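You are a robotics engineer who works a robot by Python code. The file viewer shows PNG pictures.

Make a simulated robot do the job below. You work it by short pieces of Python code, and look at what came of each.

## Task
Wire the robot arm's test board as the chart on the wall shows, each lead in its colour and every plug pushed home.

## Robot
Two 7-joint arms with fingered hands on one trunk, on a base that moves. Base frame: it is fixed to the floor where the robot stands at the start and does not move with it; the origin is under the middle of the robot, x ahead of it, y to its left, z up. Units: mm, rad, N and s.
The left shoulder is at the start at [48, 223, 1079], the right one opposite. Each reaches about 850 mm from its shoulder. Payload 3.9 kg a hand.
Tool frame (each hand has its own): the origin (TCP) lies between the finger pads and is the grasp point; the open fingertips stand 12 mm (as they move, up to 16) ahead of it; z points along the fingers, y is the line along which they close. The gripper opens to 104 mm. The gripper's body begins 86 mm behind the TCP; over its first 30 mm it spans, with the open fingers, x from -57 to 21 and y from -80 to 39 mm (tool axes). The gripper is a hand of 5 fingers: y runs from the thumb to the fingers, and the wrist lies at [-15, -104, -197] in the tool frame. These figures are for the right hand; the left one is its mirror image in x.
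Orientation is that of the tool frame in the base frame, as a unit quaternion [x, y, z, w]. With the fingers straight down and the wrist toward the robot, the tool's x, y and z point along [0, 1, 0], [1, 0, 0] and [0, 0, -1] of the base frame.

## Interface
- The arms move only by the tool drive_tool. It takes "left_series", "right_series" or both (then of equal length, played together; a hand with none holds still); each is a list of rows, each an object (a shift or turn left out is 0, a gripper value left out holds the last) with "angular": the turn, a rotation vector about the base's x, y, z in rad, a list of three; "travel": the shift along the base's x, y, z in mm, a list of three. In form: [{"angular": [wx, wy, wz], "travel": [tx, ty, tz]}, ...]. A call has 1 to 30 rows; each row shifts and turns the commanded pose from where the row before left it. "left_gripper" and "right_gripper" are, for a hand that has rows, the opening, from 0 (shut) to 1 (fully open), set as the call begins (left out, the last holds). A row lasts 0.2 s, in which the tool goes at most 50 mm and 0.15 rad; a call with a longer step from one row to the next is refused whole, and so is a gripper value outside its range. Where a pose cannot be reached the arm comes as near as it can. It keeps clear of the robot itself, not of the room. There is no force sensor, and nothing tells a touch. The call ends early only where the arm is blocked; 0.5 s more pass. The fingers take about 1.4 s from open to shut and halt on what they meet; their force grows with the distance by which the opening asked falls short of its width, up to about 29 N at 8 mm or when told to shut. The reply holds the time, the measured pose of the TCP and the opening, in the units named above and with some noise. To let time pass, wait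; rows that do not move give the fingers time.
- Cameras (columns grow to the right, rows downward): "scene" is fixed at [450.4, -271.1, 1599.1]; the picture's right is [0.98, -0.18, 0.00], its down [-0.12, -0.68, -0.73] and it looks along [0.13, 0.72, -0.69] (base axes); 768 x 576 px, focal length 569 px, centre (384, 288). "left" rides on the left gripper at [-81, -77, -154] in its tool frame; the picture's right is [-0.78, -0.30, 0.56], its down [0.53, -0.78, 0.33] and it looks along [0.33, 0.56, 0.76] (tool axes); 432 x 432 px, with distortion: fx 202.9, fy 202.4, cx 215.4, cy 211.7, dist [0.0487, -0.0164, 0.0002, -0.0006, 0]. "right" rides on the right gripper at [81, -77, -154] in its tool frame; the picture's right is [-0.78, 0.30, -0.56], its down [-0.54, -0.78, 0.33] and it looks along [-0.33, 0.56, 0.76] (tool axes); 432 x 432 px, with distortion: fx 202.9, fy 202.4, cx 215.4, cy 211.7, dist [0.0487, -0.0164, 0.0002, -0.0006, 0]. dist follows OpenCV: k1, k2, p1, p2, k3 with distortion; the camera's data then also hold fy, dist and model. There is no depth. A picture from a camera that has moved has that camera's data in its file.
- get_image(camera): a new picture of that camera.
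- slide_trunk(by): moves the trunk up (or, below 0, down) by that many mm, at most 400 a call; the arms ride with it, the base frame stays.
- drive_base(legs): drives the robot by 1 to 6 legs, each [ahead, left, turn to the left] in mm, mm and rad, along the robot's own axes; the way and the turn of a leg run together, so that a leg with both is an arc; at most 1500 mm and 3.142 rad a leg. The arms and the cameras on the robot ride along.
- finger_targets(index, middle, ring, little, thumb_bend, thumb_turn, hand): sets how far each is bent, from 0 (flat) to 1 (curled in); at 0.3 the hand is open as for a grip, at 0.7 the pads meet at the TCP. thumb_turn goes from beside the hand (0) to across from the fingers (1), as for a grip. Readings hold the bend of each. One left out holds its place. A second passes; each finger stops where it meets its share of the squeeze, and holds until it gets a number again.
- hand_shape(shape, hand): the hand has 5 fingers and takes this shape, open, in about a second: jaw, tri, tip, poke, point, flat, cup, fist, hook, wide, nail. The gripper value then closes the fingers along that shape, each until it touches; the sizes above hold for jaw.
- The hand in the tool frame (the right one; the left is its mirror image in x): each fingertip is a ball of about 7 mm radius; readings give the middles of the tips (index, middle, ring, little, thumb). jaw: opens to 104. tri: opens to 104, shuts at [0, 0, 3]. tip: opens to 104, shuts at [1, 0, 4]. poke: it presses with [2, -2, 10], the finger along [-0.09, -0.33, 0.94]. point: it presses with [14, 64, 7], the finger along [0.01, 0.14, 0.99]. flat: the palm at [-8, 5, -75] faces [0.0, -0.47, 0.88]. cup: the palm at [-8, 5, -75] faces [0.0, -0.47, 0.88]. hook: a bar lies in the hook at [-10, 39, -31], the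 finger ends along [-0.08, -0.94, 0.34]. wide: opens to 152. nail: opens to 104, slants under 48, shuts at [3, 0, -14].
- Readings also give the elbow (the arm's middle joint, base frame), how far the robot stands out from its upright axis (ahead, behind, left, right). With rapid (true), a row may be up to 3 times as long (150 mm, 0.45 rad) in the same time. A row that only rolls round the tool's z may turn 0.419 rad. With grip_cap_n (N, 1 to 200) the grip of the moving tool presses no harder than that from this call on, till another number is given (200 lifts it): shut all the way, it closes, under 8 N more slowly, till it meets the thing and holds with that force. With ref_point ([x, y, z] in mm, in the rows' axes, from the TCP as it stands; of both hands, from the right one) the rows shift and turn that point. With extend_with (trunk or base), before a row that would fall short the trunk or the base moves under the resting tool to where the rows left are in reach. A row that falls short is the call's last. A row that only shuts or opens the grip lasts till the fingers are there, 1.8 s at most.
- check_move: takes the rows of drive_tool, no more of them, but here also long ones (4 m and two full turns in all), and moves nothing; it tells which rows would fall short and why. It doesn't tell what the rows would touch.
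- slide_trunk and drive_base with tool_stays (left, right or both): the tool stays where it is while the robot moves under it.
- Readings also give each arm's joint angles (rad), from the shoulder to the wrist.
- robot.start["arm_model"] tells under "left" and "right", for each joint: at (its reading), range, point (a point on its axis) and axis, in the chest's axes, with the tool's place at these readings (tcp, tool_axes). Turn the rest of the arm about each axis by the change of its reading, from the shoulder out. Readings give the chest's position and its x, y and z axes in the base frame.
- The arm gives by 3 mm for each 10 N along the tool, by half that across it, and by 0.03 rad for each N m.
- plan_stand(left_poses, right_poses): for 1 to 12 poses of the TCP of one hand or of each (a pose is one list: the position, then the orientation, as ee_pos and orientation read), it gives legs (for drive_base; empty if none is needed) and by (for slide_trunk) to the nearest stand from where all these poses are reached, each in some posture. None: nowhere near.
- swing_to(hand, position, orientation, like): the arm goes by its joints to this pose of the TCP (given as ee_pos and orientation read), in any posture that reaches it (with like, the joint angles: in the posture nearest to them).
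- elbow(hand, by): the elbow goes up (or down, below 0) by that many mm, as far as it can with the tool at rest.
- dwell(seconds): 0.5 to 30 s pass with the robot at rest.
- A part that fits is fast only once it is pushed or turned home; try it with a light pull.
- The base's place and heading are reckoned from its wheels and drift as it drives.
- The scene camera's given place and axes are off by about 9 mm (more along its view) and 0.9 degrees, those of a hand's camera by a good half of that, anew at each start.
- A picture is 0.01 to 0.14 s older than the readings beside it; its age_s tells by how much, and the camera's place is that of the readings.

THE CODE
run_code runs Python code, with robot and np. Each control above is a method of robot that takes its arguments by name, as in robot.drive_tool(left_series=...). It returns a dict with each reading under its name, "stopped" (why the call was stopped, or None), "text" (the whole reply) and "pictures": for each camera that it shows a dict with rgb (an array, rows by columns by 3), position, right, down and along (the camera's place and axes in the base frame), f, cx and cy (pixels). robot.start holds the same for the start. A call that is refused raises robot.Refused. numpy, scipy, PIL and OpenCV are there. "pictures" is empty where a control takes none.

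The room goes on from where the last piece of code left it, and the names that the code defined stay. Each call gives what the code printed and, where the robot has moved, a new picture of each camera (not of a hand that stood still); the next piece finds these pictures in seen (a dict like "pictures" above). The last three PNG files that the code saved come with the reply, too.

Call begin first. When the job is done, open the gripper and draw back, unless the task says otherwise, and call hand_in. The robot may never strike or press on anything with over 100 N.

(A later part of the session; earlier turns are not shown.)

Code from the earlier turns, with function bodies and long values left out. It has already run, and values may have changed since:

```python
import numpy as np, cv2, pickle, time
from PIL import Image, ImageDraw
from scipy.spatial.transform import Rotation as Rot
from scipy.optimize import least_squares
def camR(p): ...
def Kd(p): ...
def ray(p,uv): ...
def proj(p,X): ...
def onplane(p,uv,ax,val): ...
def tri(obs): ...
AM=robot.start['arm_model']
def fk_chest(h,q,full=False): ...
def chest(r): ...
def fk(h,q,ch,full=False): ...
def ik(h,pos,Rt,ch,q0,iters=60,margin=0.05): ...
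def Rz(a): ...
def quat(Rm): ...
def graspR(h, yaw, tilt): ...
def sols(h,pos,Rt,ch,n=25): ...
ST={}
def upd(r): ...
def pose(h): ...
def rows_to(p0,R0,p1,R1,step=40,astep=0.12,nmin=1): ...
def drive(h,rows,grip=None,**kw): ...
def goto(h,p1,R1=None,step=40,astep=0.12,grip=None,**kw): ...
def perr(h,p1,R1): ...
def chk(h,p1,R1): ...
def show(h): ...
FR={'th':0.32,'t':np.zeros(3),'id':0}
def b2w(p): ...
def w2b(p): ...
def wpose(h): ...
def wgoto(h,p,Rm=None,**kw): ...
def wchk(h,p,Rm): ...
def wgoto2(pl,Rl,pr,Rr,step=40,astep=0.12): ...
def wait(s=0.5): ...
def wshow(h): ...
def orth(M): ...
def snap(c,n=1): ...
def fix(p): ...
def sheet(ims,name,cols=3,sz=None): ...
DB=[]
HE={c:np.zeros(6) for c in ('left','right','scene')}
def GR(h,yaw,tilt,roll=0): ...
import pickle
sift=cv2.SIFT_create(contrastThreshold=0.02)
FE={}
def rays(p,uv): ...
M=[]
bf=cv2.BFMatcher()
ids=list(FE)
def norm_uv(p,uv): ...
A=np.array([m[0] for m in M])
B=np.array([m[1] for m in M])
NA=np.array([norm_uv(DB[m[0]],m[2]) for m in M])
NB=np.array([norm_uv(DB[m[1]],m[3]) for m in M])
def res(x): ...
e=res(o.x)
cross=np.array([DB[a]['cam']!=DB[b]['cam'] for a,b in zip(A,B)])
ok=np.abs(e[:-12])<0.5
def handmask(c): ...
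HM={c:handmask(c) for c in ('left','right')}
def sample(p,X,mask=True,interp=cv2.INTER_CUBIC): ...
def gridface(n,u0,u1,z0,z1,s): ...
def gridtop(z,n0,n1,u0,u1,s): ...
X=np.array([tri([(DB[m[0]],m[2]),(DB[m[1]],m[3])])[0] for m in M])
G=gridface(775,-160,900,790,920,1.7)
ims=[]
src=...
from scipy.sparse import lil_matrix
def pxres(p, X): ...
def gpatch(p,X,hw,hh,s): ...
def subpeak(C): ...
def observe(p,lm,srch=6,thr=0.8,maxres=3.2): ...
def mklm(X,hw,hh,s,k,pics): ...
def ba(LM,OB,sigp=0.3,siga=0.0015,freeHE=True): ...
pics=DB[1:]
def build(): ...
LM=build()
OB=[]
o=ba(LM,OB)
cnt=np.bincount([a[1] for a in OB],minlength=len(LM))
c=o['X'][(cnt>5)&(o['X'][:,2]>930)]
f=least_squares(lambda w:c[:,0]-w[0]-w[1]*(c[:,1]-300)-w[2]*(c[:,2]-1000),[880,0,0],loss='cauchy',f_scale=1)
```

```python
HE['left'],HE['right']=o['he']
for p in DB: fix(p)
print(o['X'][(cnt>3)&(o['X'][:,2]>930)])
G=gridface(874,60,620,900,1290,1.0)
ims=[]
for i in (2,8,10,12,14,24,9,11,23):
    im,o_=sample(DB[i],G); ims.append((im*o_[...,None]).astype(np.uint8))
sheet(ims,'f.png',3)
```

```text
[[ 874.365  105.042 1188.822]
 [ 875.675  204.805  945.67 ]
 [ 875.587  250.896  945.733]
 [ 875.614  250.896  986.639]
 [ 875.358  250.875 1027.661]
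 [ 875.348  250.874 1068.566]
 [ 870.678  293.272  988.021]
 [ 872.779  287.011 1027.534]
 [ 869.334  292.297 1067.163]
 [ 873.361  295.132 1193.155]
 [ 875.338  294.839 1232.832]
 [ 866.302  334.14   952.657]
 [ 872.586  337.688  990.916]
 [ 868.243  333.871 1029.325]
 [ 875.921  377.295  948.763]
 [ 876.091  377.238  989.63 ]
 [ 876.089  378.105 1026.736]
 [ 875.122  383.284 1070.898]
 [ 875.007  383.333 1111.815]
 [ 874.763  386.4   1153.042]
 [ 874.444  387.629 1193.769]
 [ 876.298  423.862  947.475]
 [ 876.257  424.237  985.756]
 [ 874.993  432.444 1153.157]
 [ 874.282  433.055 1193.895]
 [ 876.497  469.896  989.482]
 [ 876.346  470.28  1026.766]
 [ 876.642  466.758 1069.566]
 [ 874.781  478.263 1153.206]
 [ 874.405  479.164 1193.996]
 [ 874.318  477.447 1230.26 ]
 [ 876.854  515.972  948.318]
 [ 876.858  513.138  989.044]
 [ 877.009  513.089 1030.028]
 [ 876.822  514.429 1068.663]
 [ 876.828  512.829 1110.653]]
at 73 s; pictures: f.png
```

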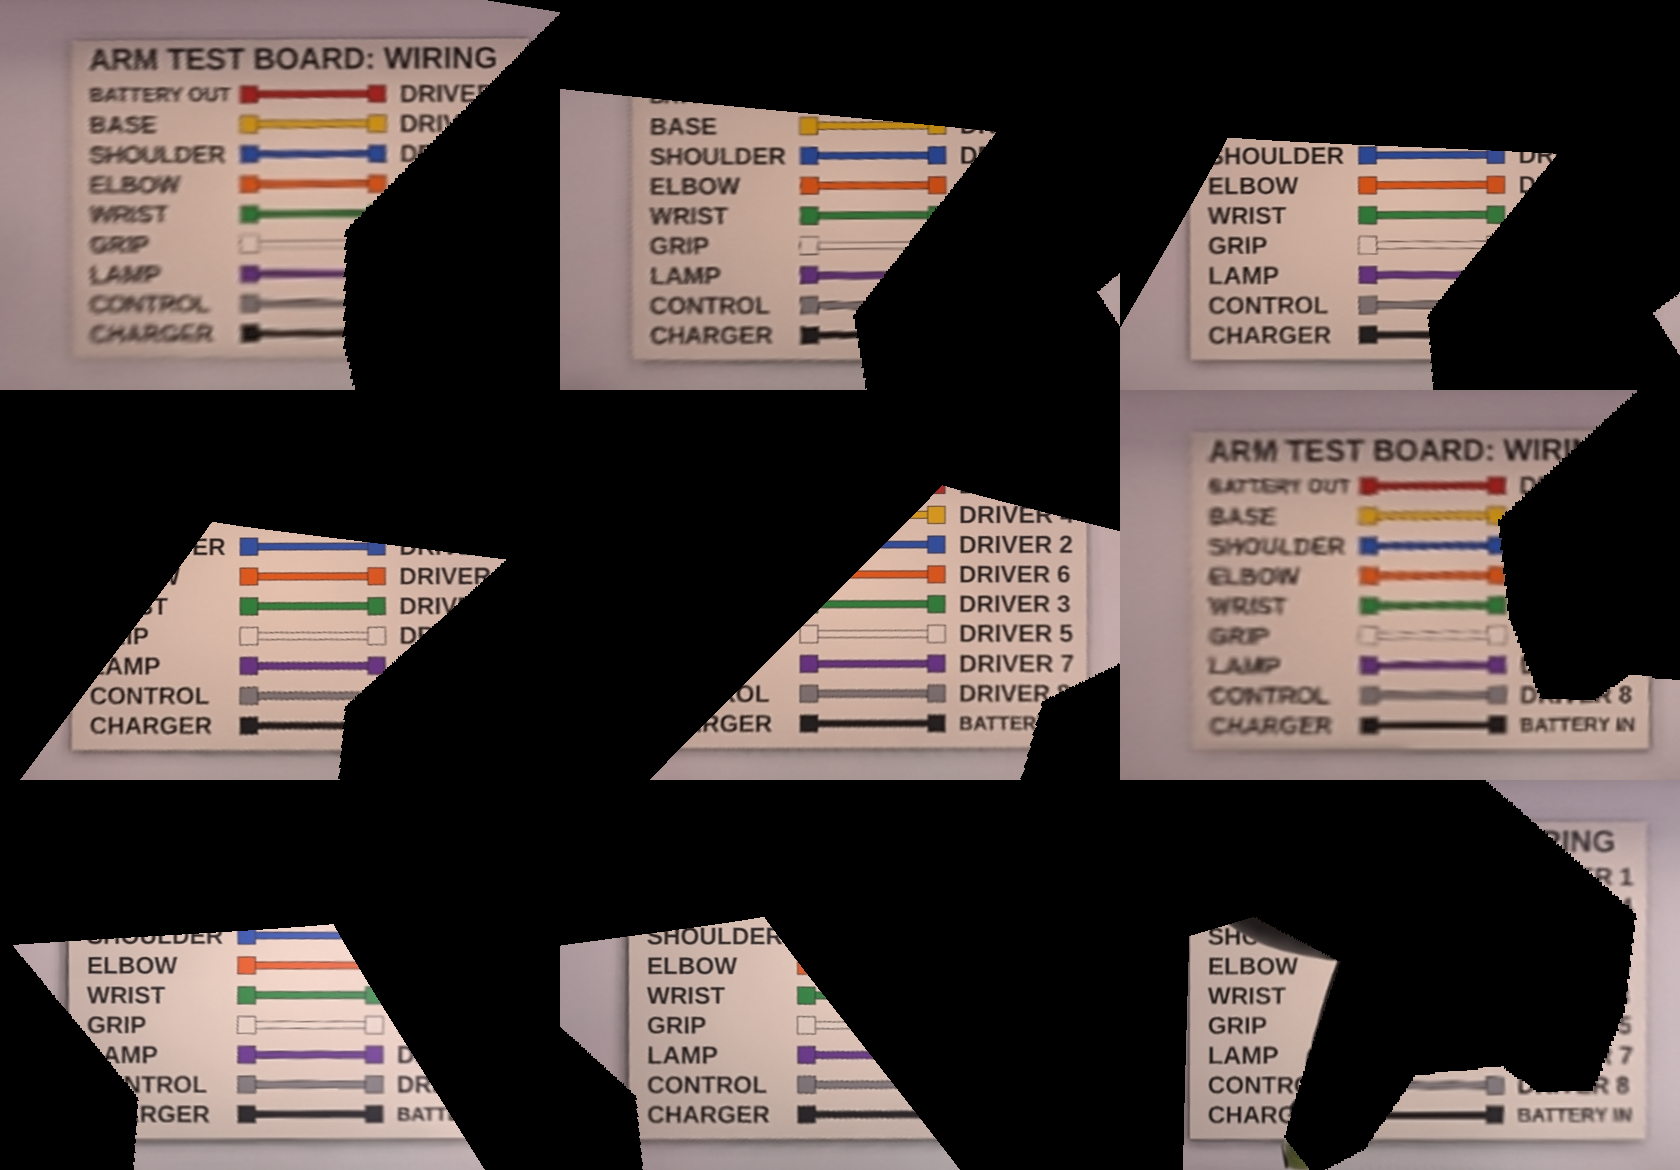

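```python
def build(pics):
    LM=[]
    for u in np.linspace(432,208,8): LM.append(mklm([770.7,u,861],10,9,3,1,pics))
    LM.append(mklm([770.7,320,878],24,7,3,1,pics))
    for u in (517,593,669,838,126,50,-26,-120): LM.append(mklm([770.7,u,861],24,8,3,1,pics))
    for u in (768,730): LM.append(mklm([770.7,u,861],13,8,3,1,pics))
    LM.append(mklm([770.7,748,818],27,6,3,1,pics))
    for u in np.linspace(432,208,8): LM.append(mklm([770.7,u,843],8,7,3,0.7,pics))
    for u in (120,160,200,243,372,415,455,505):
        for z in np.arange(955,1240,30.): LM.append(mklm([876,u,z],18,13,2,1.4,pics))
    return [l for l in LM if l is not None and l['T'].std()>7]
def allobs(LM,pics,srch=5):
    OB=[]
    for j,l in enumerate(LM):
        for p in pics:
            o=observe(p,l,srch)
            if o: OB.append((p['id'],j,o[0],o[1]))
    return OB
LM=build(pics); OB=allobs(LM,pics); print(len(LM),len(OB))
o=ba(LM,OB); print(o['he']*[1,1,1,1000,1000,1000],o['hesd']*[1,1,1,1000,1000,1000],np.percentile(o['e'],[50,75,90])); print(o['d'].std(0)*[1,1,1,1000,1000,1000])
HE['left'],HE['right']=o['he']
for p in DB: fix(p)
cnt=np.bincount([a[1] for a in OB],minlength=len(LM))
for nm,sel in (('chart',o['X'][:,2]>930),('face',o['X'][:,2]<930)):
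    c=o['X'][(cnt>3)&sel]
    f=least_squares(lambda w:c[:,0]-w[0]-w[1]*(c[:,1]-300)-w[2]*(c[:,2]-c[:,2].mean()),[880,0,0],loss='cauchy',f_scale=1); print(nm,f.x*[1,1000,1000],len(c),np.median(np.abs(f.fun)))
G=gridtop(805,440,790,-230,900,1.5)
ims=[]
for i in (1,2,13,14,16):
    im,o_=sample(DB[i],G); ims.append((im*o_[...,None]).astype(np.uint8))
sheet(ims[:3],'f.png',1)
def crop(p,X,r=25,z=8):
    uv=proj(p,np.array(X,float)); x,y=int(uv[0]),int(uv[1])
    return Image.fromarray(p['rgb']).crop((x-r,y-r,x+r,y+r)).resize((2*r*z,2*r*z),Image.BICUBIC)
def cpx(i,x,y,r=30,z=7): return Image.fromarray(DB[i]['rgb']).crop((x-r,y-r,x+r,y+r)).resize((2*r*z,2*r*z),Image.BICUBIC)
sheet([cpx(9,395,125),cpx(11,375,340),cpx(21,397,147),cpx(21,365,400),cpx(8,27,247),cpx(22,45,262),cpx(22,40,36),cpx(20,92,125),cpx(10,45,130),cpx(11,410,200),cpx(11,280,400),cpx(23,385,345)],'g.png',4)
```

```text
101 629
[[-1.198 -7.007  4.222 -2.342 -0.725  2.125]
 [-0.773 -5.43  -4.259  5.891 -4.097 -5.693]] [[0.425 0.292 0.408 0.88  0.941 0.886]
 [0.46  0.39  0.447 0.965 0.994 0.95 ]] [0.049 0.078 0.117]
[0.164 0.219 0.295 1.224 1.138 1.219]
chart [876.31    1.711   0.562] 69 0.07759497053786966
face [770.629   1.732  -0.978] 15 0.16671557365581405
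at 73 s; pictures: f.png, g.png
```

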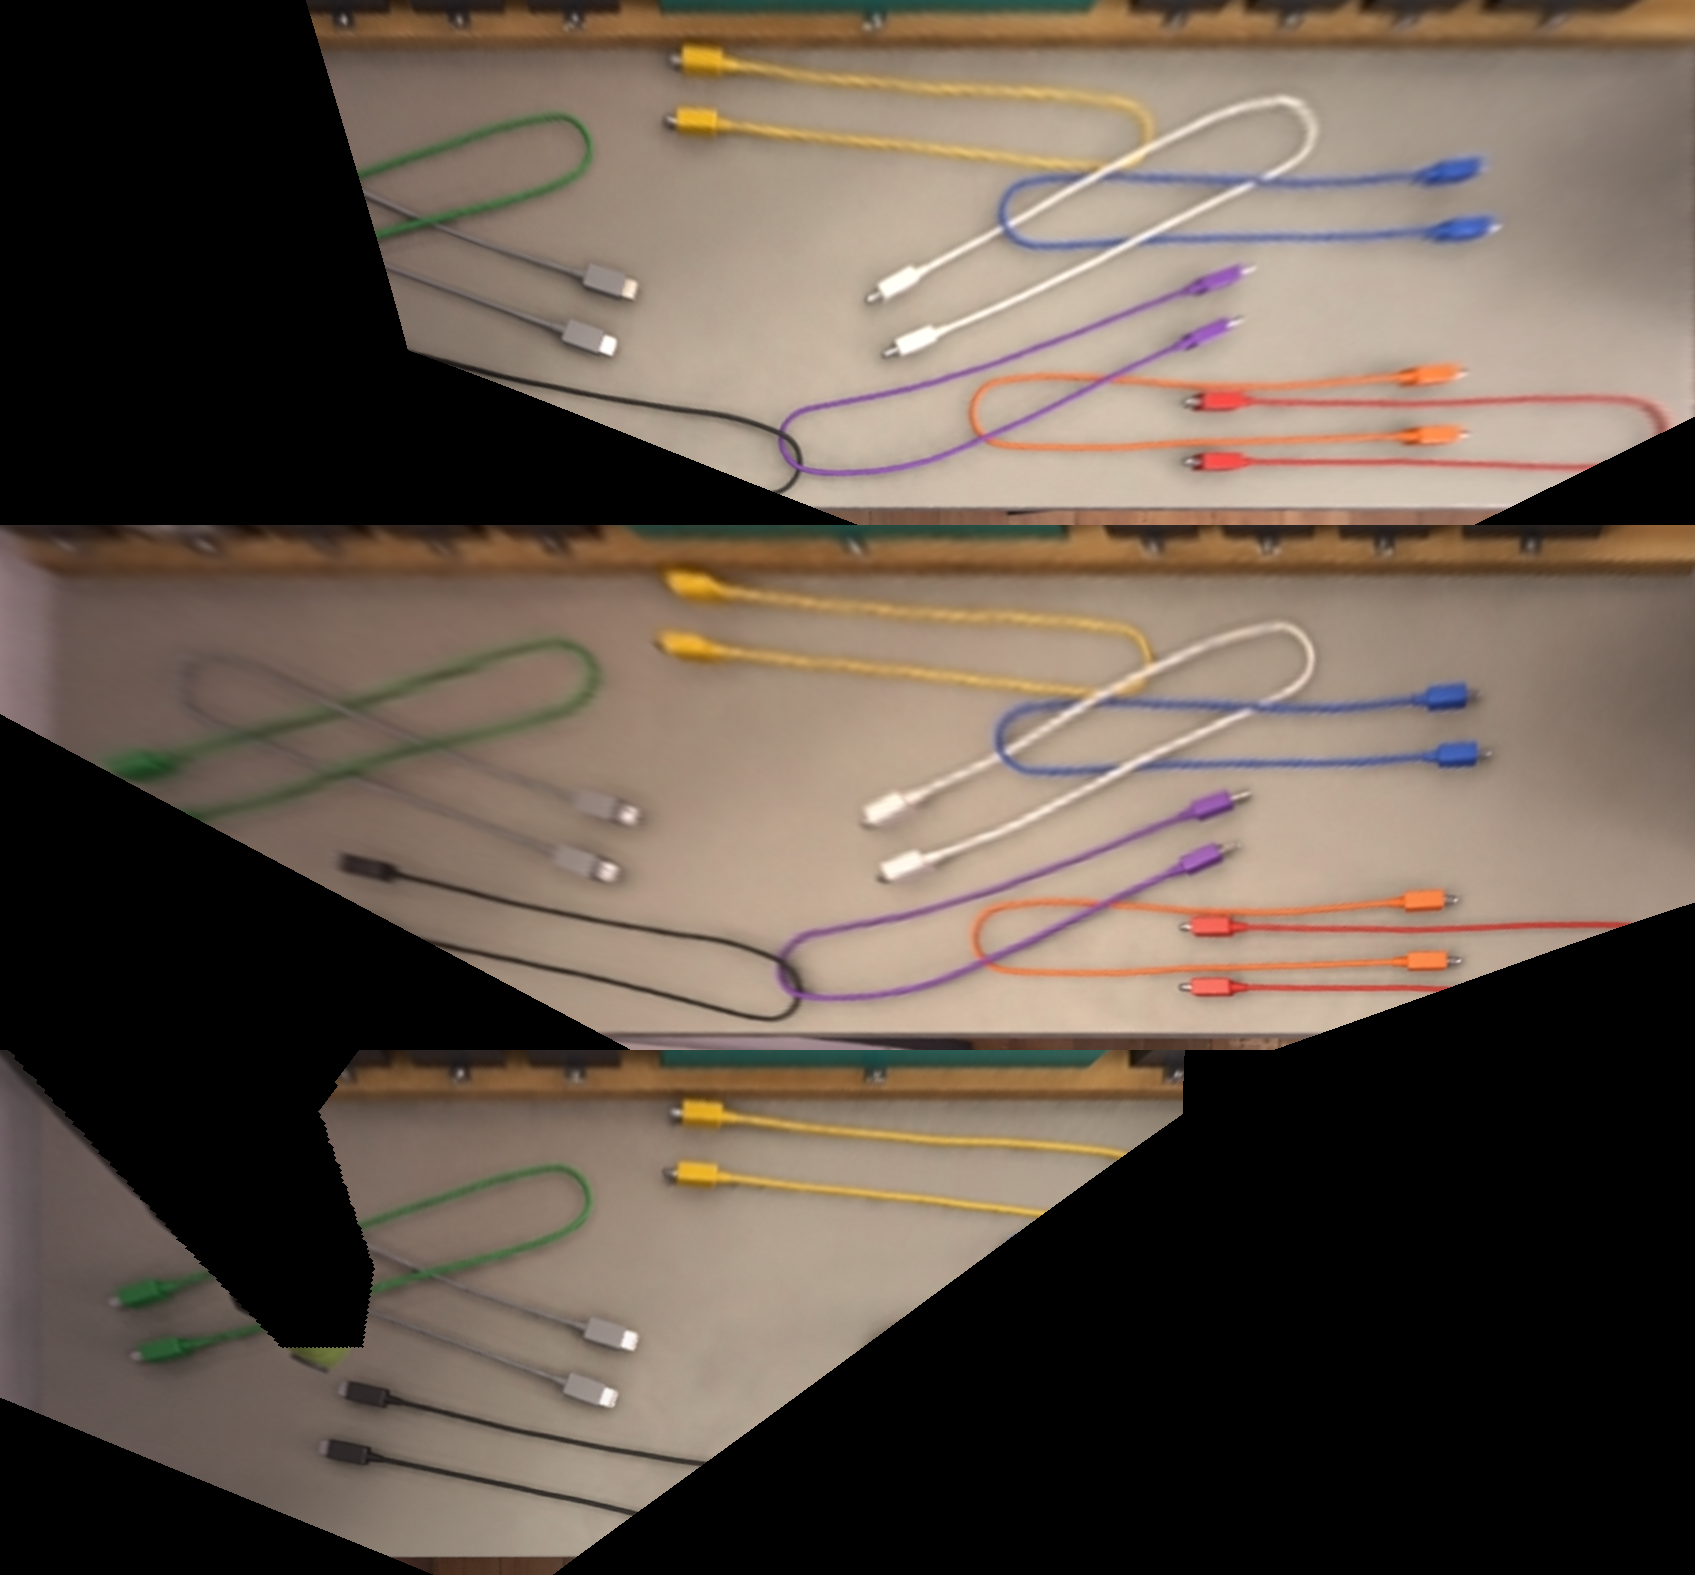

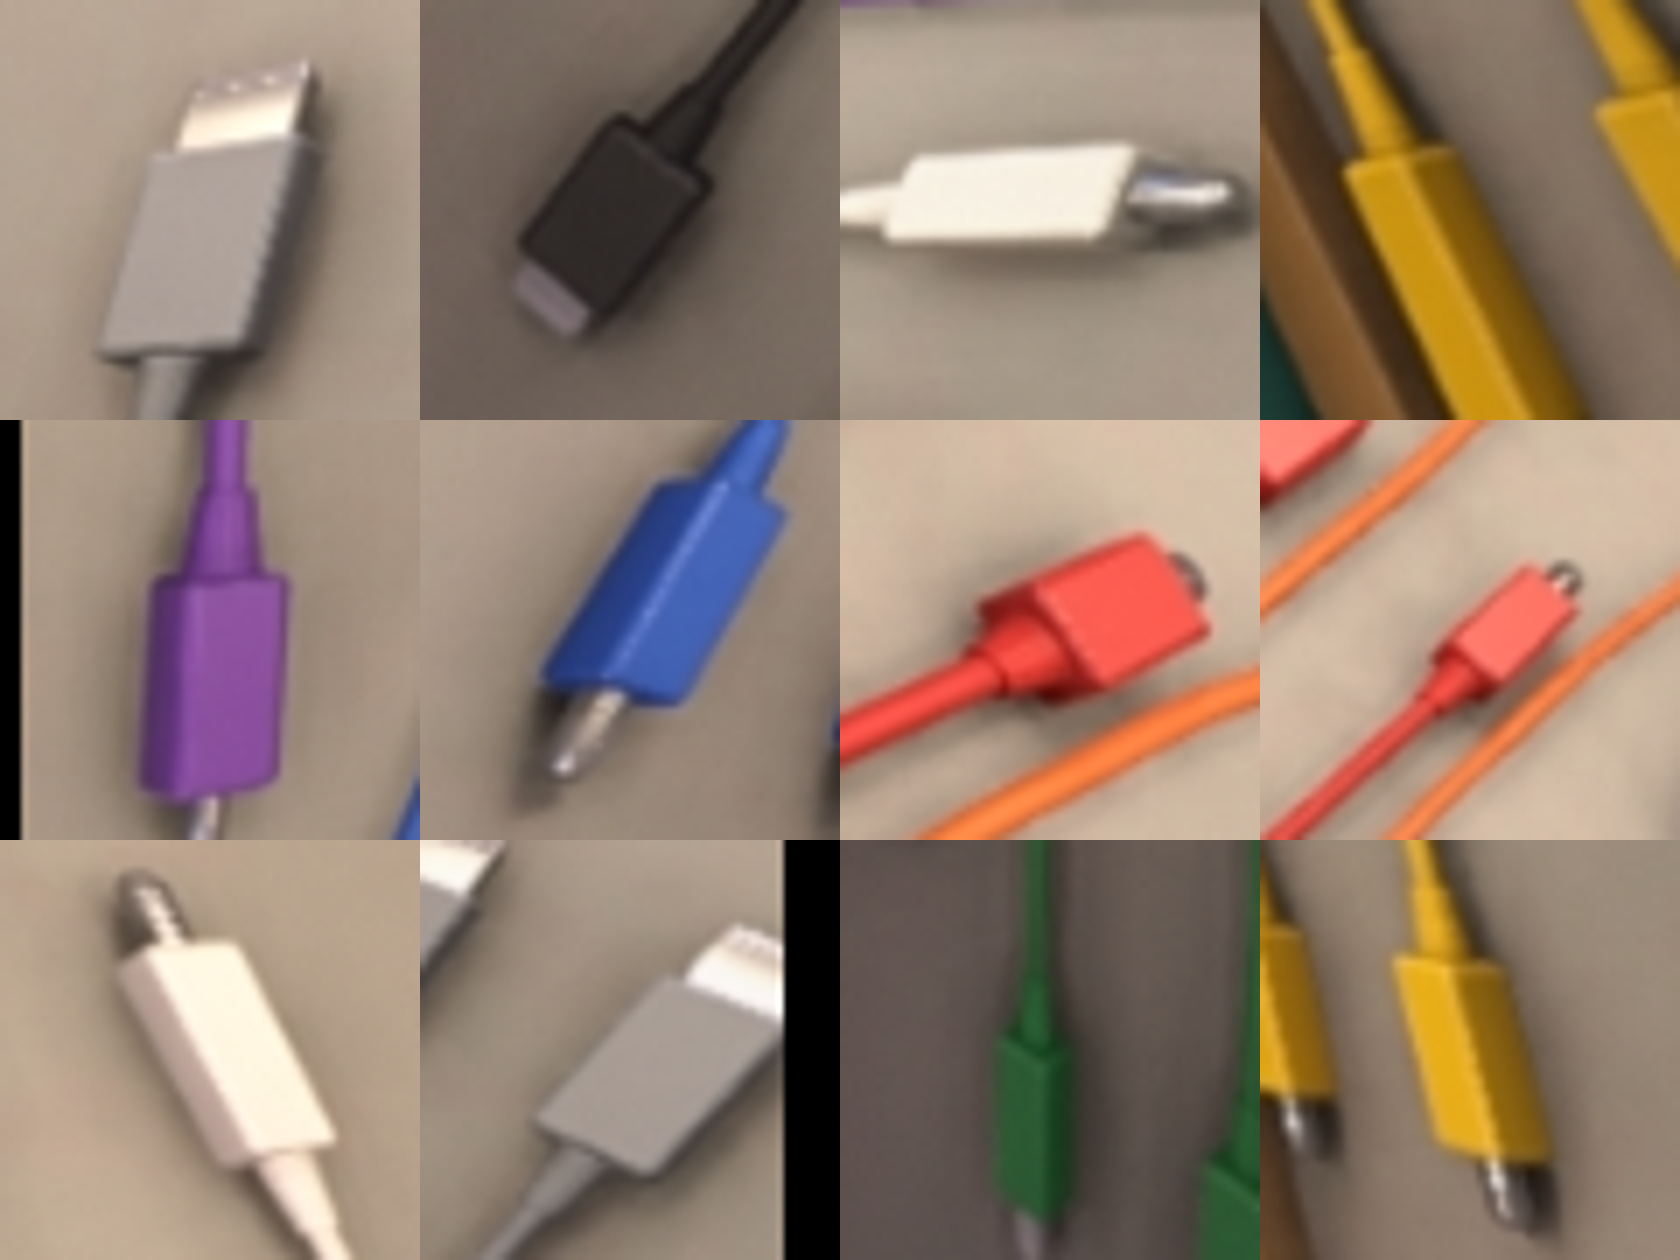

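```python
src=r'''
from scipy.ndimage import map_coordinates, gaussian_filter
from scipy.optimize import minimize
DIM={'barrel':dict(L=24,W=11,H=11,P=9.5,pw=5.5,ph=None),'jack':dict(L=20,W=10,H=10,P=14,pw=3.5,ph=None),
     'usba':dict(L=24,W=16,H=8,P=12,pw=12,ph=4.5),'usbc':dict(L=24,W=12,H=6.5,P=6.6,pw=8.3,ph=2.5)}
KIND=dict(red='barrel',yellow='barrel',blue='barrel',orange='barrel',green='barrel',white='barrel',purple='jack',grey='usba',black='usbc')
def ypr(yaw,pitch=0,roll=0): return Rot.from_euler('ZYX',[yaw,-pitch,roll]).as_matrix()
def toypr(Rm):
    a=Rot.from_matrix(Rm).as_euler('ZYX'); return np.array([a[0],-a[1],a[2]])
def boxedges(c,x0,x1,W,H,skipback=False):
    lo=np.array([x0,-W/2,-H/2]);hi=np.array([x1,W/2,H/2]); E=[]
    vis=[(c[a]<lo[a],c[a]>hi[a]) for a in range(3)]
    for a in range(3):
        b,d=[k for k in range(3) if k!=a]
        for i in (0,1):
            for j in (0,1):
                if vis[b][i] or vis[d][j]:
                    if skipback and b==0 and i==0: continue
                    p=np.zeros(3);p[b]=(lo,hi)[i][b];p[d]=(lo,hi)[j][d];q=p.copy();p[a]=lo[a];q[a]=hi[a]
                    E.append((p,q,1.0 if not(vis[b][i] and vis[d][j]) else 0.6))
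    return E
def plugedges(D,c):
    E=boxedges(c,-D['L'],0,D['W'],D['H']); nb=len(E)
    if D['ph']: E+=boxedges(c,0,D['P'],D['pw'],D['ph'],True)
    else:
        v=np.array([0,-c[2],c[1]]); v=v/np.linalg.norm(v)*D['pw']/2
        for s in (1,-1): E.append((s*v,s*v+[D['P']-D['pw']*0.35,0,0],1.0))
    return E,nb
def edgepts(D,c,ds=1.5):
    E,nb=plugedges(D,c); Pn=[];T=[];Wt=[]
    for k,(a,b,w) in enumerate(E):
        n=max(2,int(np.linalg.norm(b-a)/ds)); t=(np.arange(n)+.5)/n
        if k<nb: t=0.06+0.88*t
        P=a+t[:,None]*(b-a); keep=np.ones(n,bool)
        if k>=nb and c[0]<0:
            s=P[:,0]/(P[:,0]-c[0]); Q=P+s[:,None]*(c-P); keep=(np.abs(Q[:,1])>D['W']/2)|(np.abs(Q[:,2])>D['H']/2)
        Pn.append(P[keep]);T.append(np.tile((b-a)/np.linalg.norm(b-a),(keep.sum(),1)));Wt.append(np.full(keep.sum(),w))
    return np.vstack(Pn),np.vstack(T),np.concatenate(Wt)
def grads(p,sig):
    key=('g',sig)
    if key not in p:
        im=np.sqrt(p['rgb'].astype(np.float32)+4)*16
        p[key]=np.dstack([gaussian_filter(im,(sig,sig,0),order=(0,1,0)),gaussian_filter(im,(sig,sig,0),order=(1,0,0))]).astype(np.float32)
    return p[key]
def bil(G,uv):
    x=np.clip(uv[:,0],0,G.shape[1]-1.001);y=np.clip(uv[:,1],0,G.shape[0]-1.001);x0=x.astype(int);y0=y.astype(int);fx=(x-x0)[:,None];fy=(y-y0)[:,None]
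    return (G[y0,x0]*(1-fx)+G[y0,x0+1]*fx)*(1-fy)+(G[y0+1,x0]*(1-fx)+G[y0+1,x0+1]*fx)*fy
def edgematch(p,D,pos,Rm,rad=2.0,sig=0.7):
    c=Rm.T@(p['position']-pos); P,T,w=edgepts(D,c)
    uv=proj(p,P@Rm.T+pos); t=proj(p,(P+T*0.5)@Rm.T+pos)-uv; tl=np.linalg.norm(t,axis=1); t/=tl[:,None]; n=np.c_[-t[:,1],t[:,0]]
    s=np.arange(-rad,rad+.01,0.25); Q=uv[:,None]+s[None,:,None]*n[:,None]
    g=bil(grads(p,sig),Q.reshape(-1,2)).reshape(len(P),len(s),6)
    gn=np.linalg.norm(g[...,:3]*n[:,None,0:1]+g[...,3:]*n[:,None,1:2],axis=2); gt=np.linalg.norm(g[...,:3]*t[:,None,0:1]+g[...,3:]*t[:,None,1:2],axis=2)
    pk=np.zeros_like(gn,bool); pk[:,1:-1]=(gn[:,1:-1]>=gn[:,:-2])&(gn[:,1:-1]>=gn[:,2:])
    sc=np.where(pk&(gt<0.45*gn),np.minimum(gn,30)*np.exp(-(s/rad)**2),0); k=sc.argmax(1); i=np.arange(len(P)); ok=sc[i,k]>3
    k=np.clip(k,1,len(s)-2); a,b,d=gn[i,k-1],gn[i,k],gn[i,k+1]; off=s[k]+0.25*np.clip((a-d)/(2*(a-2*b+d)-1e-9),-.5,.5)
    ok&=(uv>2).all(1)&(uv<429).all(1)
    if 'occ' in p: ok&=bil(p['occ'][...,None],uv)[:,0]<0.3
    return P[ok],n[ok],(uv+off[:,None]*n)[ok],(w*np.minimum(b/15,1)*np.minimum(1,tl*3)**.5)[ok],len(P)
def drawplug(p,D,pos,Rm,r=28,z=7,extra=(),draw=True,gam=1.0):
    uv=proj(p,pos+Rm@[-6,0,0]); x,y=int(uv[0]),int(uv[1])
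    rgb=p['rgb'] if gam==1 else (255*(p['rgb']/255.)**gam).astype(np.uint8)
    im=Image.fromarray(rgb).crop((x-r,y-r,x+r,y+r)).resize((2*r*z,2*r*z),Image.BICUBIC); d=ImageDraw.Draw(im)
    f=lambda X:tuple((proj(p,np.array(X,float))-[x-r,y-r]+.5)*z)
    if draw:
        for a,b,w in plugedges(D,Rm.T@(p['position']-pos))[0]: d.line([f(pos+Rm@a),f(pos+Rm@b)],fill=(0,255,255),width=1)
        a=f(pos+Rm@[D['P'],0,0]); d.ellipse([a[0]-2,a[1]-2,a[0]+2,a[1]+2],outline=(255,0,255))
    for X in extra:
        a=f(X); d.line([a[0]-5,a[1],a[0]+5,a[1]],fill=(255,255,0)); d.line([a[0],a[1]-5,a[0],a[1]+5],fill=(255,255,0))
    d.text((3,3),'%s %d'%(p['cam'],p['id']),fill=(255,255,0))
    return im
def fitplug(views,D,pos,Rm,prior=(3,3,3,.3,.3,.3),dims=False,rads=(3,2.5,2,1.5,1.2,1.2,1.0),tf=None):
    # tf: per view (R,t) taking the frame of the fit into W
    D=dict(D); pos0=np.array(pos,float); R0=Rm.copy(); x=np.zeros(6+(3 if dims else 0)); D0=dict(D)
    if tf is None: tf=[(np.eye(3),np.zeros(3))]*len(views)
    def cur(x): return pos0+R0@x[:3],R0@Rot.from_rotvec(x[3:6]).as_matrix()
    for rad in rads:
        ps,Rc=cur(x); ms=[edgematch(p,D,A@ps+b,A@Rc,rad) for p,(A,b) in zip(views,tf)]; dc=np.array([D['L'],D['W'],D['H']],float)
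        def f(x,pr=True):
            ps,Rc=cur(x); out=[]
            for p,(A,b),(P,n,q,w,_) in zip(views,tf,ms):
                if len(P)==0: continue
                if dims:
                    sc=(np.array([D0['L'],D0['W'],D0['H']])+x[6:9])/dc; P=np.where(P[:,:1]<=1e-6,P*sc,P)
                out.append(((proj(p,P@(A@Rc).T+A@ps+b)-q)*n).sum(1)*w/0.3)
            out=np.concatenate(out) if out else np.zeros(0); out=np.sign(out)*np.sqrt(np.log1p(out**2))
            return np.r_[out,x[:6]/np.array(prior),x[6:]/2]
        o=least_squares(f,x,x_scale=np.r_[1,1,1,.05,.05,.05,np.ones(len(x)-6)],diff_step=None,max_nfev=20); x=o.x
        if dims: D['L'],D['W'],D['H']=np.array([D0['L'],D0['W'],D0['H']])+x[6:9]
    ps,Rc=cur(x); sd=np.sqrt(np.diag(np.linalg.inv(o.jac.T@o.jac)))
    good=sum(float((w*(np.abs(((proj(p,P@(A@Rc).T+A@ps+b)-q)*n).sum(1))<0.45)).sum()) for p,(A,b),(P,n,q,w,_) in zip(views,tf,ms) if len(P))
    return dict(pos=ps,R=Rc,D=D,sd=sd,good=good,tot=sum(m[4] for m in ms))
def seesit(p,X,maxd=330):
    c=camR(p)@(X-p['position']); 
    if c[2]<30 or np.linalg.norm(c)>maxd or np.hypot(c[0],c[1])>1.4*c[2]: return False
    uv=proj(p,X)
    if not((uv>15).all() and (uv<417).all()): return False
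    x,y=uv.astype(int); return HM[p['cam']][y-12:y+12,x-12:x+12].all()
'''
open('h6.py','w').write(src); exec(src)
init=dict(yellow1=(750,435,84),yellow2=(710,438.5,84),white1=(601,306.5,117),white2=(563,294.5,117),blue1=(676,-68,-86),blue2=(637,-75,-86),purple1=(604,88,-70),purple2=(568,95,-70),orange1=(540,-53,-89),orange2=(500,-55,-89),red1=(523,88,90),red2=(482,89,90),grey1=(603,498,-110),grey2=(565,510,-110),black1=(561,657,79),black2=(523,669,79),green1=(628,807,108),green2=(590,792,108))
PL={};ims=[]
for k,(n,u,yw) in init.items():
    D=DIM[KIND[k[:-1]]]; Rm=ypr(np.radians(yw)); pos=np.array([n,u,808.])+Rm@[D['L']/2,0,0]
    vs=sorted([p for p in DB[1:] if seesit(p,pos,480)],key=lambda p:np.linalg.norm(p['position']-pos))[:7]
    f=fitplug(vs,D,pos,Rm,dims=True,rads=(4,3,3,2.5,2,2,1.5,1.2,1.2,1)); PL[k]=f
    print(k,len(vs),f['pos'],np.degrees(toypr(f['R'])),np.array([f['D'][a] for a in 'LWH']),'bottom',round(f['pos'][2]-f['D']['H']/2,1),round(f['good']/f['tot'],2))
    if k[-1]=='1': ims+=[drawplug(p,f['D'],f['pos'],f['R'],r=28,z=5) for p in vs[:4]]
sheet(ims,'g.png',6)
```

```text
yellow1 7 [751.12  444.896 809.177] [ 76.869 -11.65   12.167] [22.906  9.622 10.693] bottom 803.8 0.3
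yellow2 7 [705.018 450.424 813.061] [81.043 -5.498 85.056] [25.575  0.071  9.858] bottom 808.1 0.41
white1 7 [592.14  316.245 810.26 ] [118.444  -0.727  -0.248] [25.222 10.775  0.269] bottom 810.1 0.49
white2 7 [556.318 305.482 804.83 ] [112.872   0.161 -13.559] [25.529 10.776 12.601] bottom 798.5 0.32
blue1 6 [674.863 -75.997 806.693] [-83.511  -1.236   2.401] [24.956 10.444  8.974] bottom 802.2 0.37
blue2 5 [636.845 -82.215 805.082] [-86.224  -0.63    2.219] [24.963 10.488  9.593] bottom 800.3 0.41
purple1 7 [605.198  79.618 807.195] [-69.768  -1.816  -0.936] [23.024  9.659  7.913] bottom 803.2 0.43
purple2 7 [570.986  86.724 808.101] [-65.779   1.425  -4.123] [22.66  10.33   7.679] bottom 804.3 0.36
orange1 4 [538.729 -61.868 810.977] [-87.875   8.998  -0.174] [24.391 10.913  8.682] bottom 806.6 0.42
orange2 3 [498.106 -63.145 812.206] [-89.776   8.085  -1.24 ] [24.104 10.393  9.548] bottom 807.4 0.5
red1 7 [523.441 101.841 803.687] [90.215 -0.488 -6.988] [21.303 14.698  8.037] bottom 799.7 0.38
red2 7 [481.654 103.583 807.685] [90.508  1.912  0.813] [24.048 11.333  8.101] bottom 803.6 0.36
grey1 7 [598.35  484.966 804.867] [-106.066   -1.995   17.086] [24.892 13.909  1.318] bottom 804.2 0.38
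grey2 4 [559.295 498.397 811.195] [-110.84    -0.473   10.331] [24.469 13.957  2.479] bottom 810.0 0.39
black1 3 [563.678 668.872 805.331] [77.461 -0.721 -1.571] [25.459 13.088  0.992] bottom 804.8 0.6
black2 3 [524.759 681.79  802.384] [78.31   2.016  3.563] [23.347 13.137  5.84 ] bottom 799.5 0.54
Traceback (most recent call last):
  File "code16", line 108, in <module>
    print(k,len(vs),f['pos'],np.degrees(toypr(f['R'])),np.array([f['D'][a] for a in 'LWH']),'bottom',round(f['pos'][2]-f['D']['H']/2,1),round(f['good']/f['tot'],2))
                                                                                                                                              ~~~~~~~~~^~~~~~~~~
ZeroDivisionError: division by zero
at 73 s; pictures: none, as the robot has not moved
```

```python
src=r'''
from scipy.optimize import differential_evolution
def projv(p,X):
    c=(X-p['position'])@camR(p).T; x=c[...,0]/c[...,2];y=c[...,1]/c[...,2]
    if p['cam']=='scene': return np.stack([p['f']*x+p['cx'],p['f']*y+p['cy']],-1)
    r2=x*x+y*y;d=p['dist'];k=1+d[0]*r2+d[1]*r2*r2
    return np.stack([p['f']*(x*k+2*d[2]*x*y+d[3]*(r2+2*x*x))+p['cx'],p['fy']*(y*k+d[2]*(r2+2*y*y)+2*d[3]*x*y)+p['cy']],-1)
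def scorev(p,P,T,w,pos,Rs,sig,sat=18):
    # P (m,N,3) or (N,3); pos (m,3); Rs (m,3,3)
    if P.ndim==2: P=np.broadcast_to(P,(len(pos),)+P.shape)
    X=np.einsum('mij,mnj->mni',Rs,P)+pos[:,None]; uv=projv(p,X); t=projv(p,X+np.einsum('mij,nj->mni',Rs,T*.5))-uv
    tl=np.linalg.norm(t,axis=2,keepdims=True); t=t/tl
    G=grads(p,sig); U=uv.astype(np.float32)
    gx=cv2.remap(np.ascontiguousarray(G[...,:3]),U[...,0],U[...,1],cv2.INTER_LINEAR); gy=cv2.remap(np.ascontiguousarray(G[...,3:]),U[...,0],U[...,1],cv2.INTER_LINEAR)
    gn=np.linalg.norm(-gx*t[...,1:]+gy*t[...,:1],axis=2); gt=np.linalg.norm(gx*t[...,:1]+gy*t[...,1:],axis=2)
    v=np.maximum(gn-gt,0); v=v/(v+sat)
    if 'occ' in p: 
        oc=cv2.remap(p['occ'],U[...,0],U[...,1],cv2.INTER_LINEAR); v=v*(1-oc)+0.25*oc
    ww=w*np.minimum(1,tl[...,0]*2)**.7
    return (v*ww).sum(1)/w.sum()
def fitflat(views,D,n,u,yaw,zt,rng_=(4,4,.15),dims=False,zr=0.0,seed=0):
    pos0=np.array([n,u,zt+D['H']/2]); R0=ypr(yaw)
    E=[edgepts(D,R0.T@(p['position']-pos0),2.0) for p in views]; d0=np.array([D['L'],D['W'],D['H']],float)
    def cost(x,sig):
        x=x.T; m=len(x); dd=d0+(x[:,4:7] if dims else 0*x[:,:3])
        pos=np.c_[n+x[:,0],u+x[:,1],zt+x[:,3]+dd[:,2]/2]; Rs=Rot.from_rotvec(np.outer(yaw+x[:,2],[0,0,1])).as_matrix(); s=0
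        for p,(P,T,w) in zip(views,E):
            PP=np.where(P[None,:,:1]<=1e-6,P[None]*(dd/d0)[:,None],P[None]); s=s+scorev(p,PP,T,w,pos,Rs,sig)
        return -s/len(views)
    b=[(-rng_[0],rng_[0]),(-rng_[1],rng_[1]),(-rng_[2],rng_[2]),(-zr-1e-3,zr+1e-3)]+([(-3,3),(-2.5,2.5),(-2.5,2.5)] if dims else [])
    o=differential_evolution(cost,b,args=(0.7,),vectorized=True,updating='deferred',popsize=25,maxiter=70,tol=1e-4,seed=seed,polish=False)
    x=o.x; D=dict(D)
    if dims: D['L'],D['W'],D['H']=d0+x[4:7]
    return dict(pos=np.array([n+x[0],u+x[1],zt+x[3]+D['H']/2]),R=ypr(yaw+x[2]),D=D,score=-o.fun,yaw=yaw+x[2])
'''
open('h7.py','w').write(src); exec(src)
DIM['barrel'].update(L=24.5,W=10.5,H=10); DIM['jack'].update(L=23,H=9)
import time; t0=time.time(); ims=[]
for k,(n,u,yw) in init.items():
    D=DIM[KIND[k[:-1]]]; Rm=ypr(np.radians(yw)); pos=np.array([n,u,806.])+Rm@[D['L']/2,0,0]
    vs=sorted([p for p in DB[1:] if seesit(p,pos,480)],key=lambda p:np.linalg.norm(p['position']-pos))[:7]
    if len(vs)<2: print(k,'few'); continue
    f=fitflat(vs,D,pos[0],pos[1],np.radians(yw),801,(6,7,.15),True,4); PL[k]=f
    print(k,len(vs),f['pos'],round(np.degrees(f['yaw']),1),np.array([f['D'][a] for a in 'LWH']),'bottom',round(f['pos'][2]-f['D']['H']/2,1),round(f['score'],2))
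    if k[-1]=='1': ims+=[drawplug(p,f['D'],f['pos'],f['R'],r=28,z=5) for p in vs[:4]]
sheet(ims,'g.png',6); print(time.time()-t0)
```

```text
yellow1 7 [746.019 445.995 808.007] 84.6 [24.349 11.364  7.501] bottom 804.3 0.33
yellow2 7 [706.459 449.694 808.119] 82.4 [23.252 10.711  7.53 ] bottom 804.4 0.31
white1 7 [592.375 315.795 807.237] 117.6 [24.535 10.489  7.507] bottom 803.5 0.39
white2 7 [555.849 304.8   807.124] 110.7 [24.888 10.135  7.513] bottom 803.4 0.38
blue1 7 [674.206 -75.835 807.572] -82.5 [24.701 10.758  8.337] bottom 803.4 0.33
blue2 5 [636.091 -82.492 807.307] -84.7 [24.171 10.815  8.561] bottom 803.0 0.33
purple1 7 [605.471  79.376 807.312] -70.5 [23.699 10.108  7.054] bottom 803.8 0.33
purple2 7 [571.358  88.    806.292] -64.7 [23.737  9.769  8.186] bottom 802.2 0.28
orange1 3 [538.76  -60.864 809.374] -86.0 [24.292 10.398  8.842] bottom 805.0 0.28
orange2 3 [498.616 -63.405 808.866] -88.9 [24.011 10.297  7.75 ] bottom 805.0 0.31
red1 7 [520.606 103.205 806.659] 91.6 [23.395 10.507  9.234] bottom 802.0 0.3
red2 7 [481.476 103.269 806.306] 90.9 [23.41  11.309  9.361] bottom 801.6 0.3
grey1 7 [597.845 486.613 806.211] -107.7 [23.209 13.502  5.508] bottom 803.5 0.33
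grey2 4 [559.862 500.502 809.702] -108.8 [21.066 13.871 10.491] bottom 804.5 0.34
black1 3 [563.243 667.222 806.109] 77.7 [22.71  12.899  5.534] bottom 803.3 0.34
black2 3 [524.745 679.816 805.913] 78.7 [22.822 12.764  5.785] bottom 803.0 0.36
green1 few
green2 few
60.032684564590454
at 73 s; pictures: g.png
```

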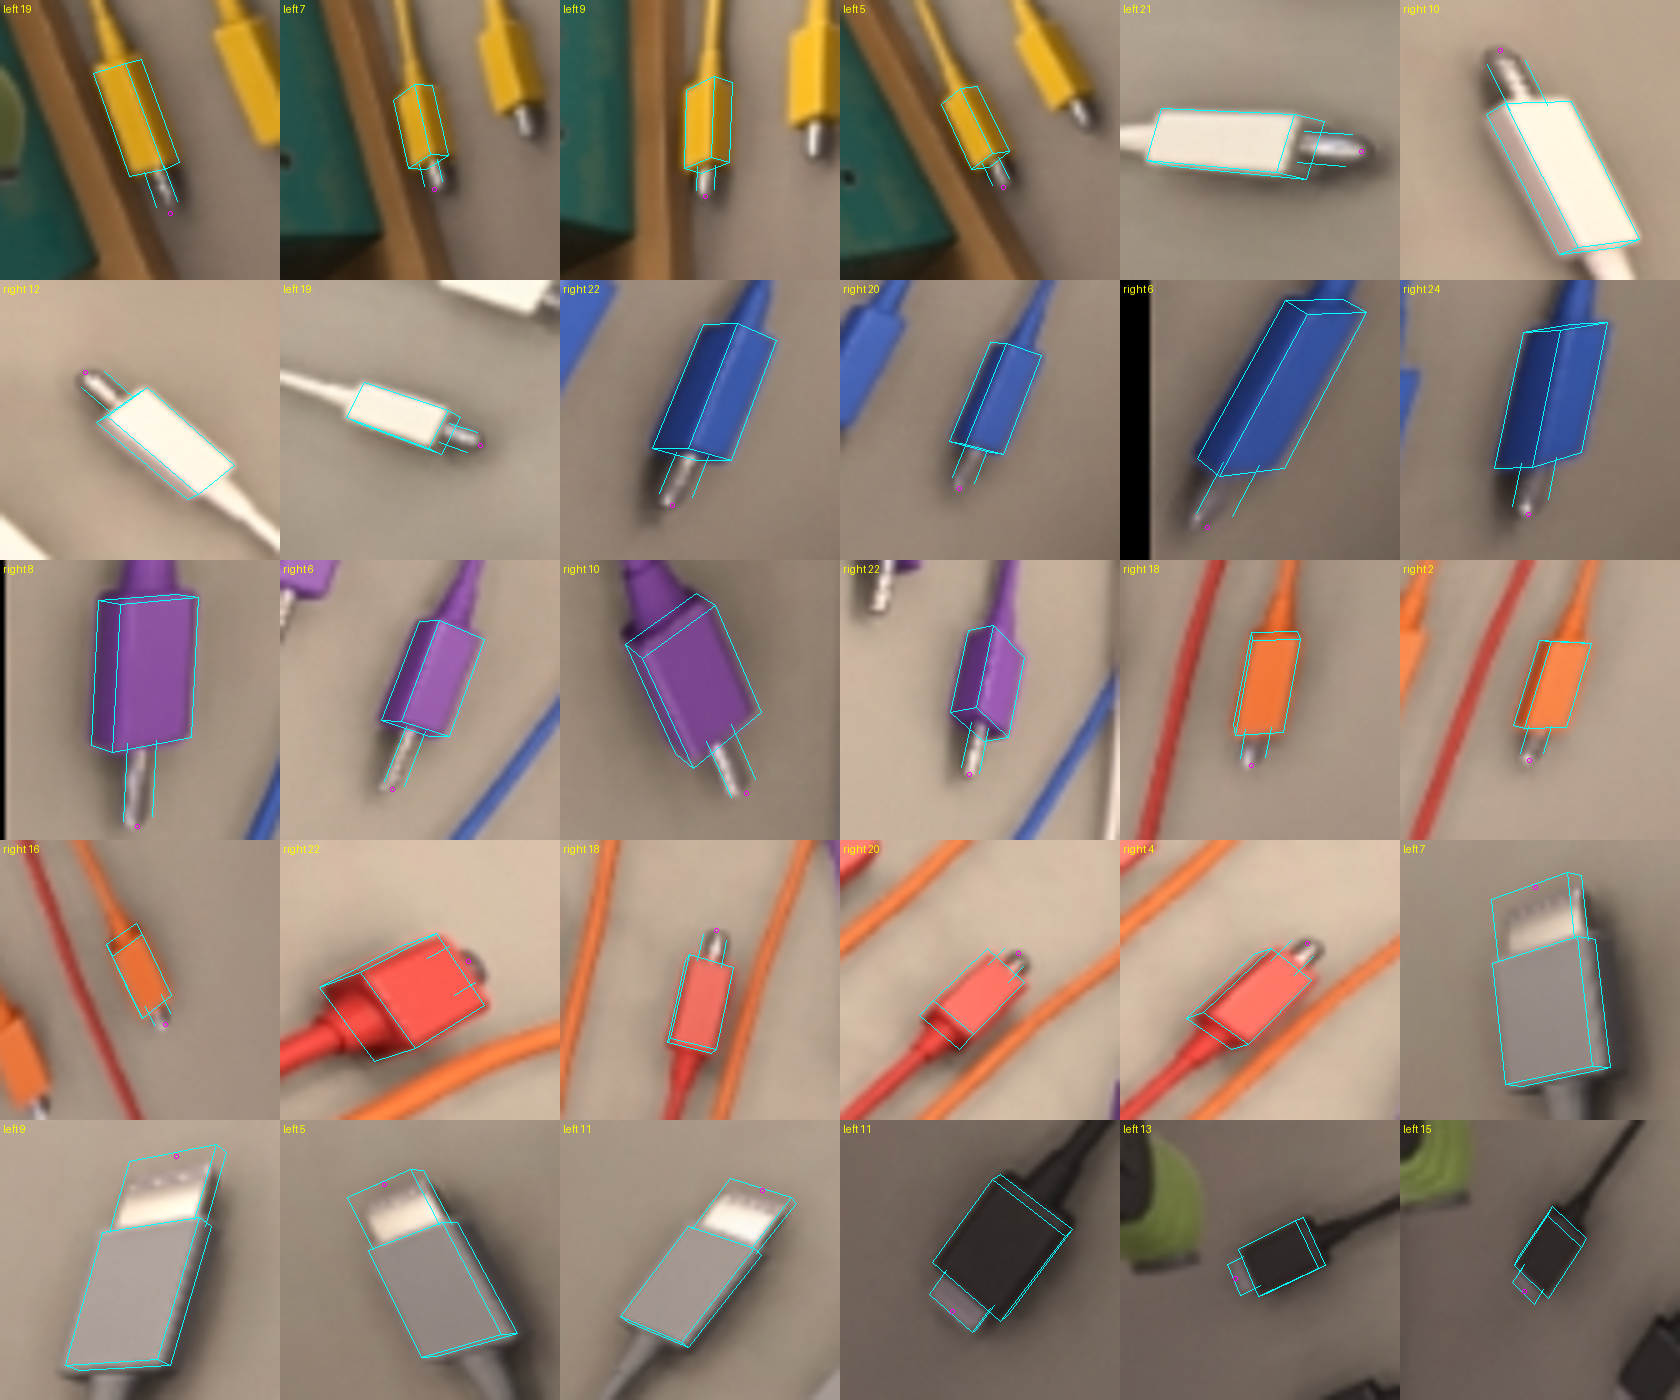

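```python
src=r'''
ZT=803.3; NF=770.6; ZS=843.4
def camtool(h):
    ps=[p for p in DB if p['cam']==h][:40]; Rs=[];ts=[]
    for p in ps:
        tp,tR=p['tcp0']; fr=p['fr']; tp=Rz(-fr['th'])@tp+fr['t']; tR=Rz(-fr['th'])@tR
        Rs.append(camR(p)@tR); ts.append(tR.T@(p['position']-tp))
    return orth(np.mean(Rs,0)),np.mean(ts,0)
CT={h:camtool(h) for h in ('left','right')}
SPH=np.array([[0,0,-4,12],[4,28,-18,12],[6,45,-42,14],[-12,25,-42,18],[-32,22,-46,18],[-46,14,-54,14],[0,-22,-30,15],[0,-25,-62,24],[-5,28,-75,28],[-32,22,-80,28],[-15,-10,-105,45],[-15,-55,-150,45],[-15,-104,-197,58],[81,-80,-158,22],[90,-94,-176,22],[55,-95,-175,14]],float)
def spheres(h,p,Rm):
    S=SPH.copy()
    if h=='left': S[:,0]*=-1
    return S[:,:3]@Rm.T+p,S[:,3]
OBST=[([450,-235,765],[880,890,ZT]),([758,-215,800],[880,890,812]),([770,-165,800],[880,870,874]),([770,180,800],[860,460,886]),([785,260,800],[850,380,900]),
      ([787,-145,800],[820,145,912]),([787,500,800],[820,685,912]),([876,-900,0],[1000,1200,2400]),([-600,885,0],[1000,1200,2400]),([560,-1000,0],[880,-240,985]),([680,-460,0],[880,-260,1090]),
      ([590,-600,1390],[880,900,1480]),([180,815,950],[380,900,1100])]
def clear(C,r):
    d=np.full(len(C),1e9)
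    for lo,hi in OBST:
        e=np.maximum(np.array(lo)-C,C-np.array(hi)); d=np.minimum(d,np.linalg.norm(np.maximum(e,0),axis=1)+np.minimum(e.max(1),0))
    return d-r
def wchest():
    cp,cR=chest(ST); return b2w(cp),Rz(-FR['th'])@cR
def armsph(h,q,ch):
    p,Rm,pts,axs=fk(h,q,ch,True); C,r=spheres(h,p,Rm)
    A=np.array([pts[3],pts[3]*.67+pts[5]*.33,pts[3]*.33+pts[5]*.67,pts[3]*.5+pts[1]*.5]); return np.vstack([C,A]),np.r_[r,72,58,52,62],p,Rm
def other(h): return 'left' if h=='right' else 'right'
def pairclear(C,r,C2,r2): return (np.linalg.norm(C[:,None]-C2[None],axis=2)-r[:,None]-r2[None]).min(1)
QN=np.array([1.4,0.9,-0.85,1.9,1.6,-1.2,-0.3])
def planview(h,X,dirv,dist,mar=22,oth=None,nst=4,wd=1.0):
    ch=wchest(); rg=np.array(AM[h]['range']); q0=np.array(ST[h+'_joint angles']); dirv=np.array(dirv,float)/np.linalg.norm(dirv); X=np.array(X,float)
    C2,r2=oth if oth is not None else armsph(other(h),ST[other(h)+'_joint angles'],ch)[:2]; Rc,tc=CT[h]; sg=1 if h=='left' else -1
    def f(q):
        C,r,p,Rm=armsph(h,q,ch); cp=p+Rm@tc; c=Rc@Rm.T@(X-cp); v=cp-X; dd=np.linalg.norm(v); c=c/np.linalg.norm(c)
        ang=np.arccos(np.clip(c[2],-1,1)); free=max(0.12-sg*c[0],0)*max(0,min(1,(c[1]+0.35)/0.15))
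        return np.r_[(v/dd-dirv)*20*wd,(dd-dist)/12,max(ang-0.62,0)*30,free*40,np.minimum(clear(C,r)-mar,0)/2,np.minimum(pairclear(C,r,C2,r2)-mar,0)/2,(q-QN)*0.6,(q-q0)*0.3]
    best=None; rs=np.random.default_rng(0)
    for i in range(nst):
        s=np.clip((q0 if i==0 else QN+rs.normal(0,.4,7)*(i>1)),rg[:,0]+.16,rg[:,1]-.16)
        o=least_squares(f,s,bounds=(rg[:,0]+.15,rg[:,1]-.15),max_nfev=60)
        if best is None or o.cost<best.cost: best=o
    C,r,p,Rm=armsph(h,best.x,ch); v=p+Rm@tc-X
    return dict(q=best.x,p=p,R=Rm,cost=round(best.cost,1),dist=round(np.linalg.norm(v)),dir=v/np.linalg.norm(v),clear=round(clear(C,r).min()),pair=round(pairclear(C,r,C2,r2).min()))
def pathclear(h,p1,R1,p0=None,R0=None,n=12):
    if p0 is None: p0,R0=wpose(h)
    C2,r2=armsph(other(h),ST[other(h)+'_joint angles'],wchest())[:2]; w=Rot.from_matrix(R1@R0.T).as_rotvec(); a=[];b=[]
    for t in np.linspace(0,1,n):
        C,r=spheres(h,p0+(np.array(p1)-p0)*t,Rot.from_rotvec(w*t).as_matrix()@R0); a.append(clear(C,r).min()); b.append(pairclear(C,r,C2,r2).min())
    return round(min(a)),round(min(b))
def setgrip(h,g,n=3,**kw):
    return drive(h,[{'travel':[0,0,0],'angular':[0,0,0]}]*n,grip=g,**kw)
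'''
open('h8.py','w').write(src); exec(src)
print(CT)
r=wgoto('right',[620,130,900],GR('right',-1.2,0.2),grip=0.2); wait(1); wshow('right'); print(ST['right_fingertips'],ST['right_bend'])
p,Rm=wpose('right')
v=planview('left',p+[0,0,5],Rm[:,0]*[1,1,0]+[0,0,0.15],130); print(v, pathclear('left',v['p'],v['R']), wchk('left',v['p'],v['R']))
```

```text
{'left': (array([[-0.778, -0.295,  0.555],
       [ 0.534, -0.776,  0.336],
       [ 0.332,  0.558,  0.761]]), array([ -81.679,  -68.367, -154.315])), 'right': (array([[-0.777,  0.29 , -0.558],
       [-0.529, -0.781,  0.331],
       [-0.34 ,  0.552,  0.761]]), array([  86.258,  -75.887, -158.624]))}
right [621.6 130.2 901.3] q [1.285, 0.424, -1.037, 2.101, 0.7, -1.843, 0.812] elbW [ 482. -160.  963.] w 19.8
[[2.5, 17.0, -13.3], [-8.5, -4.3, -47.6], [-25.5, -6.9, -55.1], [-37.0, -8.8, -60.1], [1.9, -17.9, -16.0]] [0.72, 0.93, 0.95, 0.96, 0.5, 1.0]
{'q': array([ 0.969,  0.567, -0.923,  1.765,  0.985, -0.374, -0.352]), 'p': array([744.235, 175.338, 902.165]), 'R': array([[ 0.765,  0.186,  0.616],
       [ 0.538, -0.71 , -0.455],
       [ 0.352,  0.68 , -0.643]]), 'cost': np.float64(0.3), 'dist': 130, 'dir': array([-0.366,  0.918,  0.152]), 'clear': 22, 'pair': 22} (22, 22) every row is in reach
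left fingertips at the last pose, as now bent (base frame): [[672.0, 375.0, 939.0], [615.0, 430.0, 933.0], [617.0, 446.0, 942.0], [617.0, 457.0, 949.0], [623.0, 446.0, 861.0]]
at 79 s; pictures: scene, right
```

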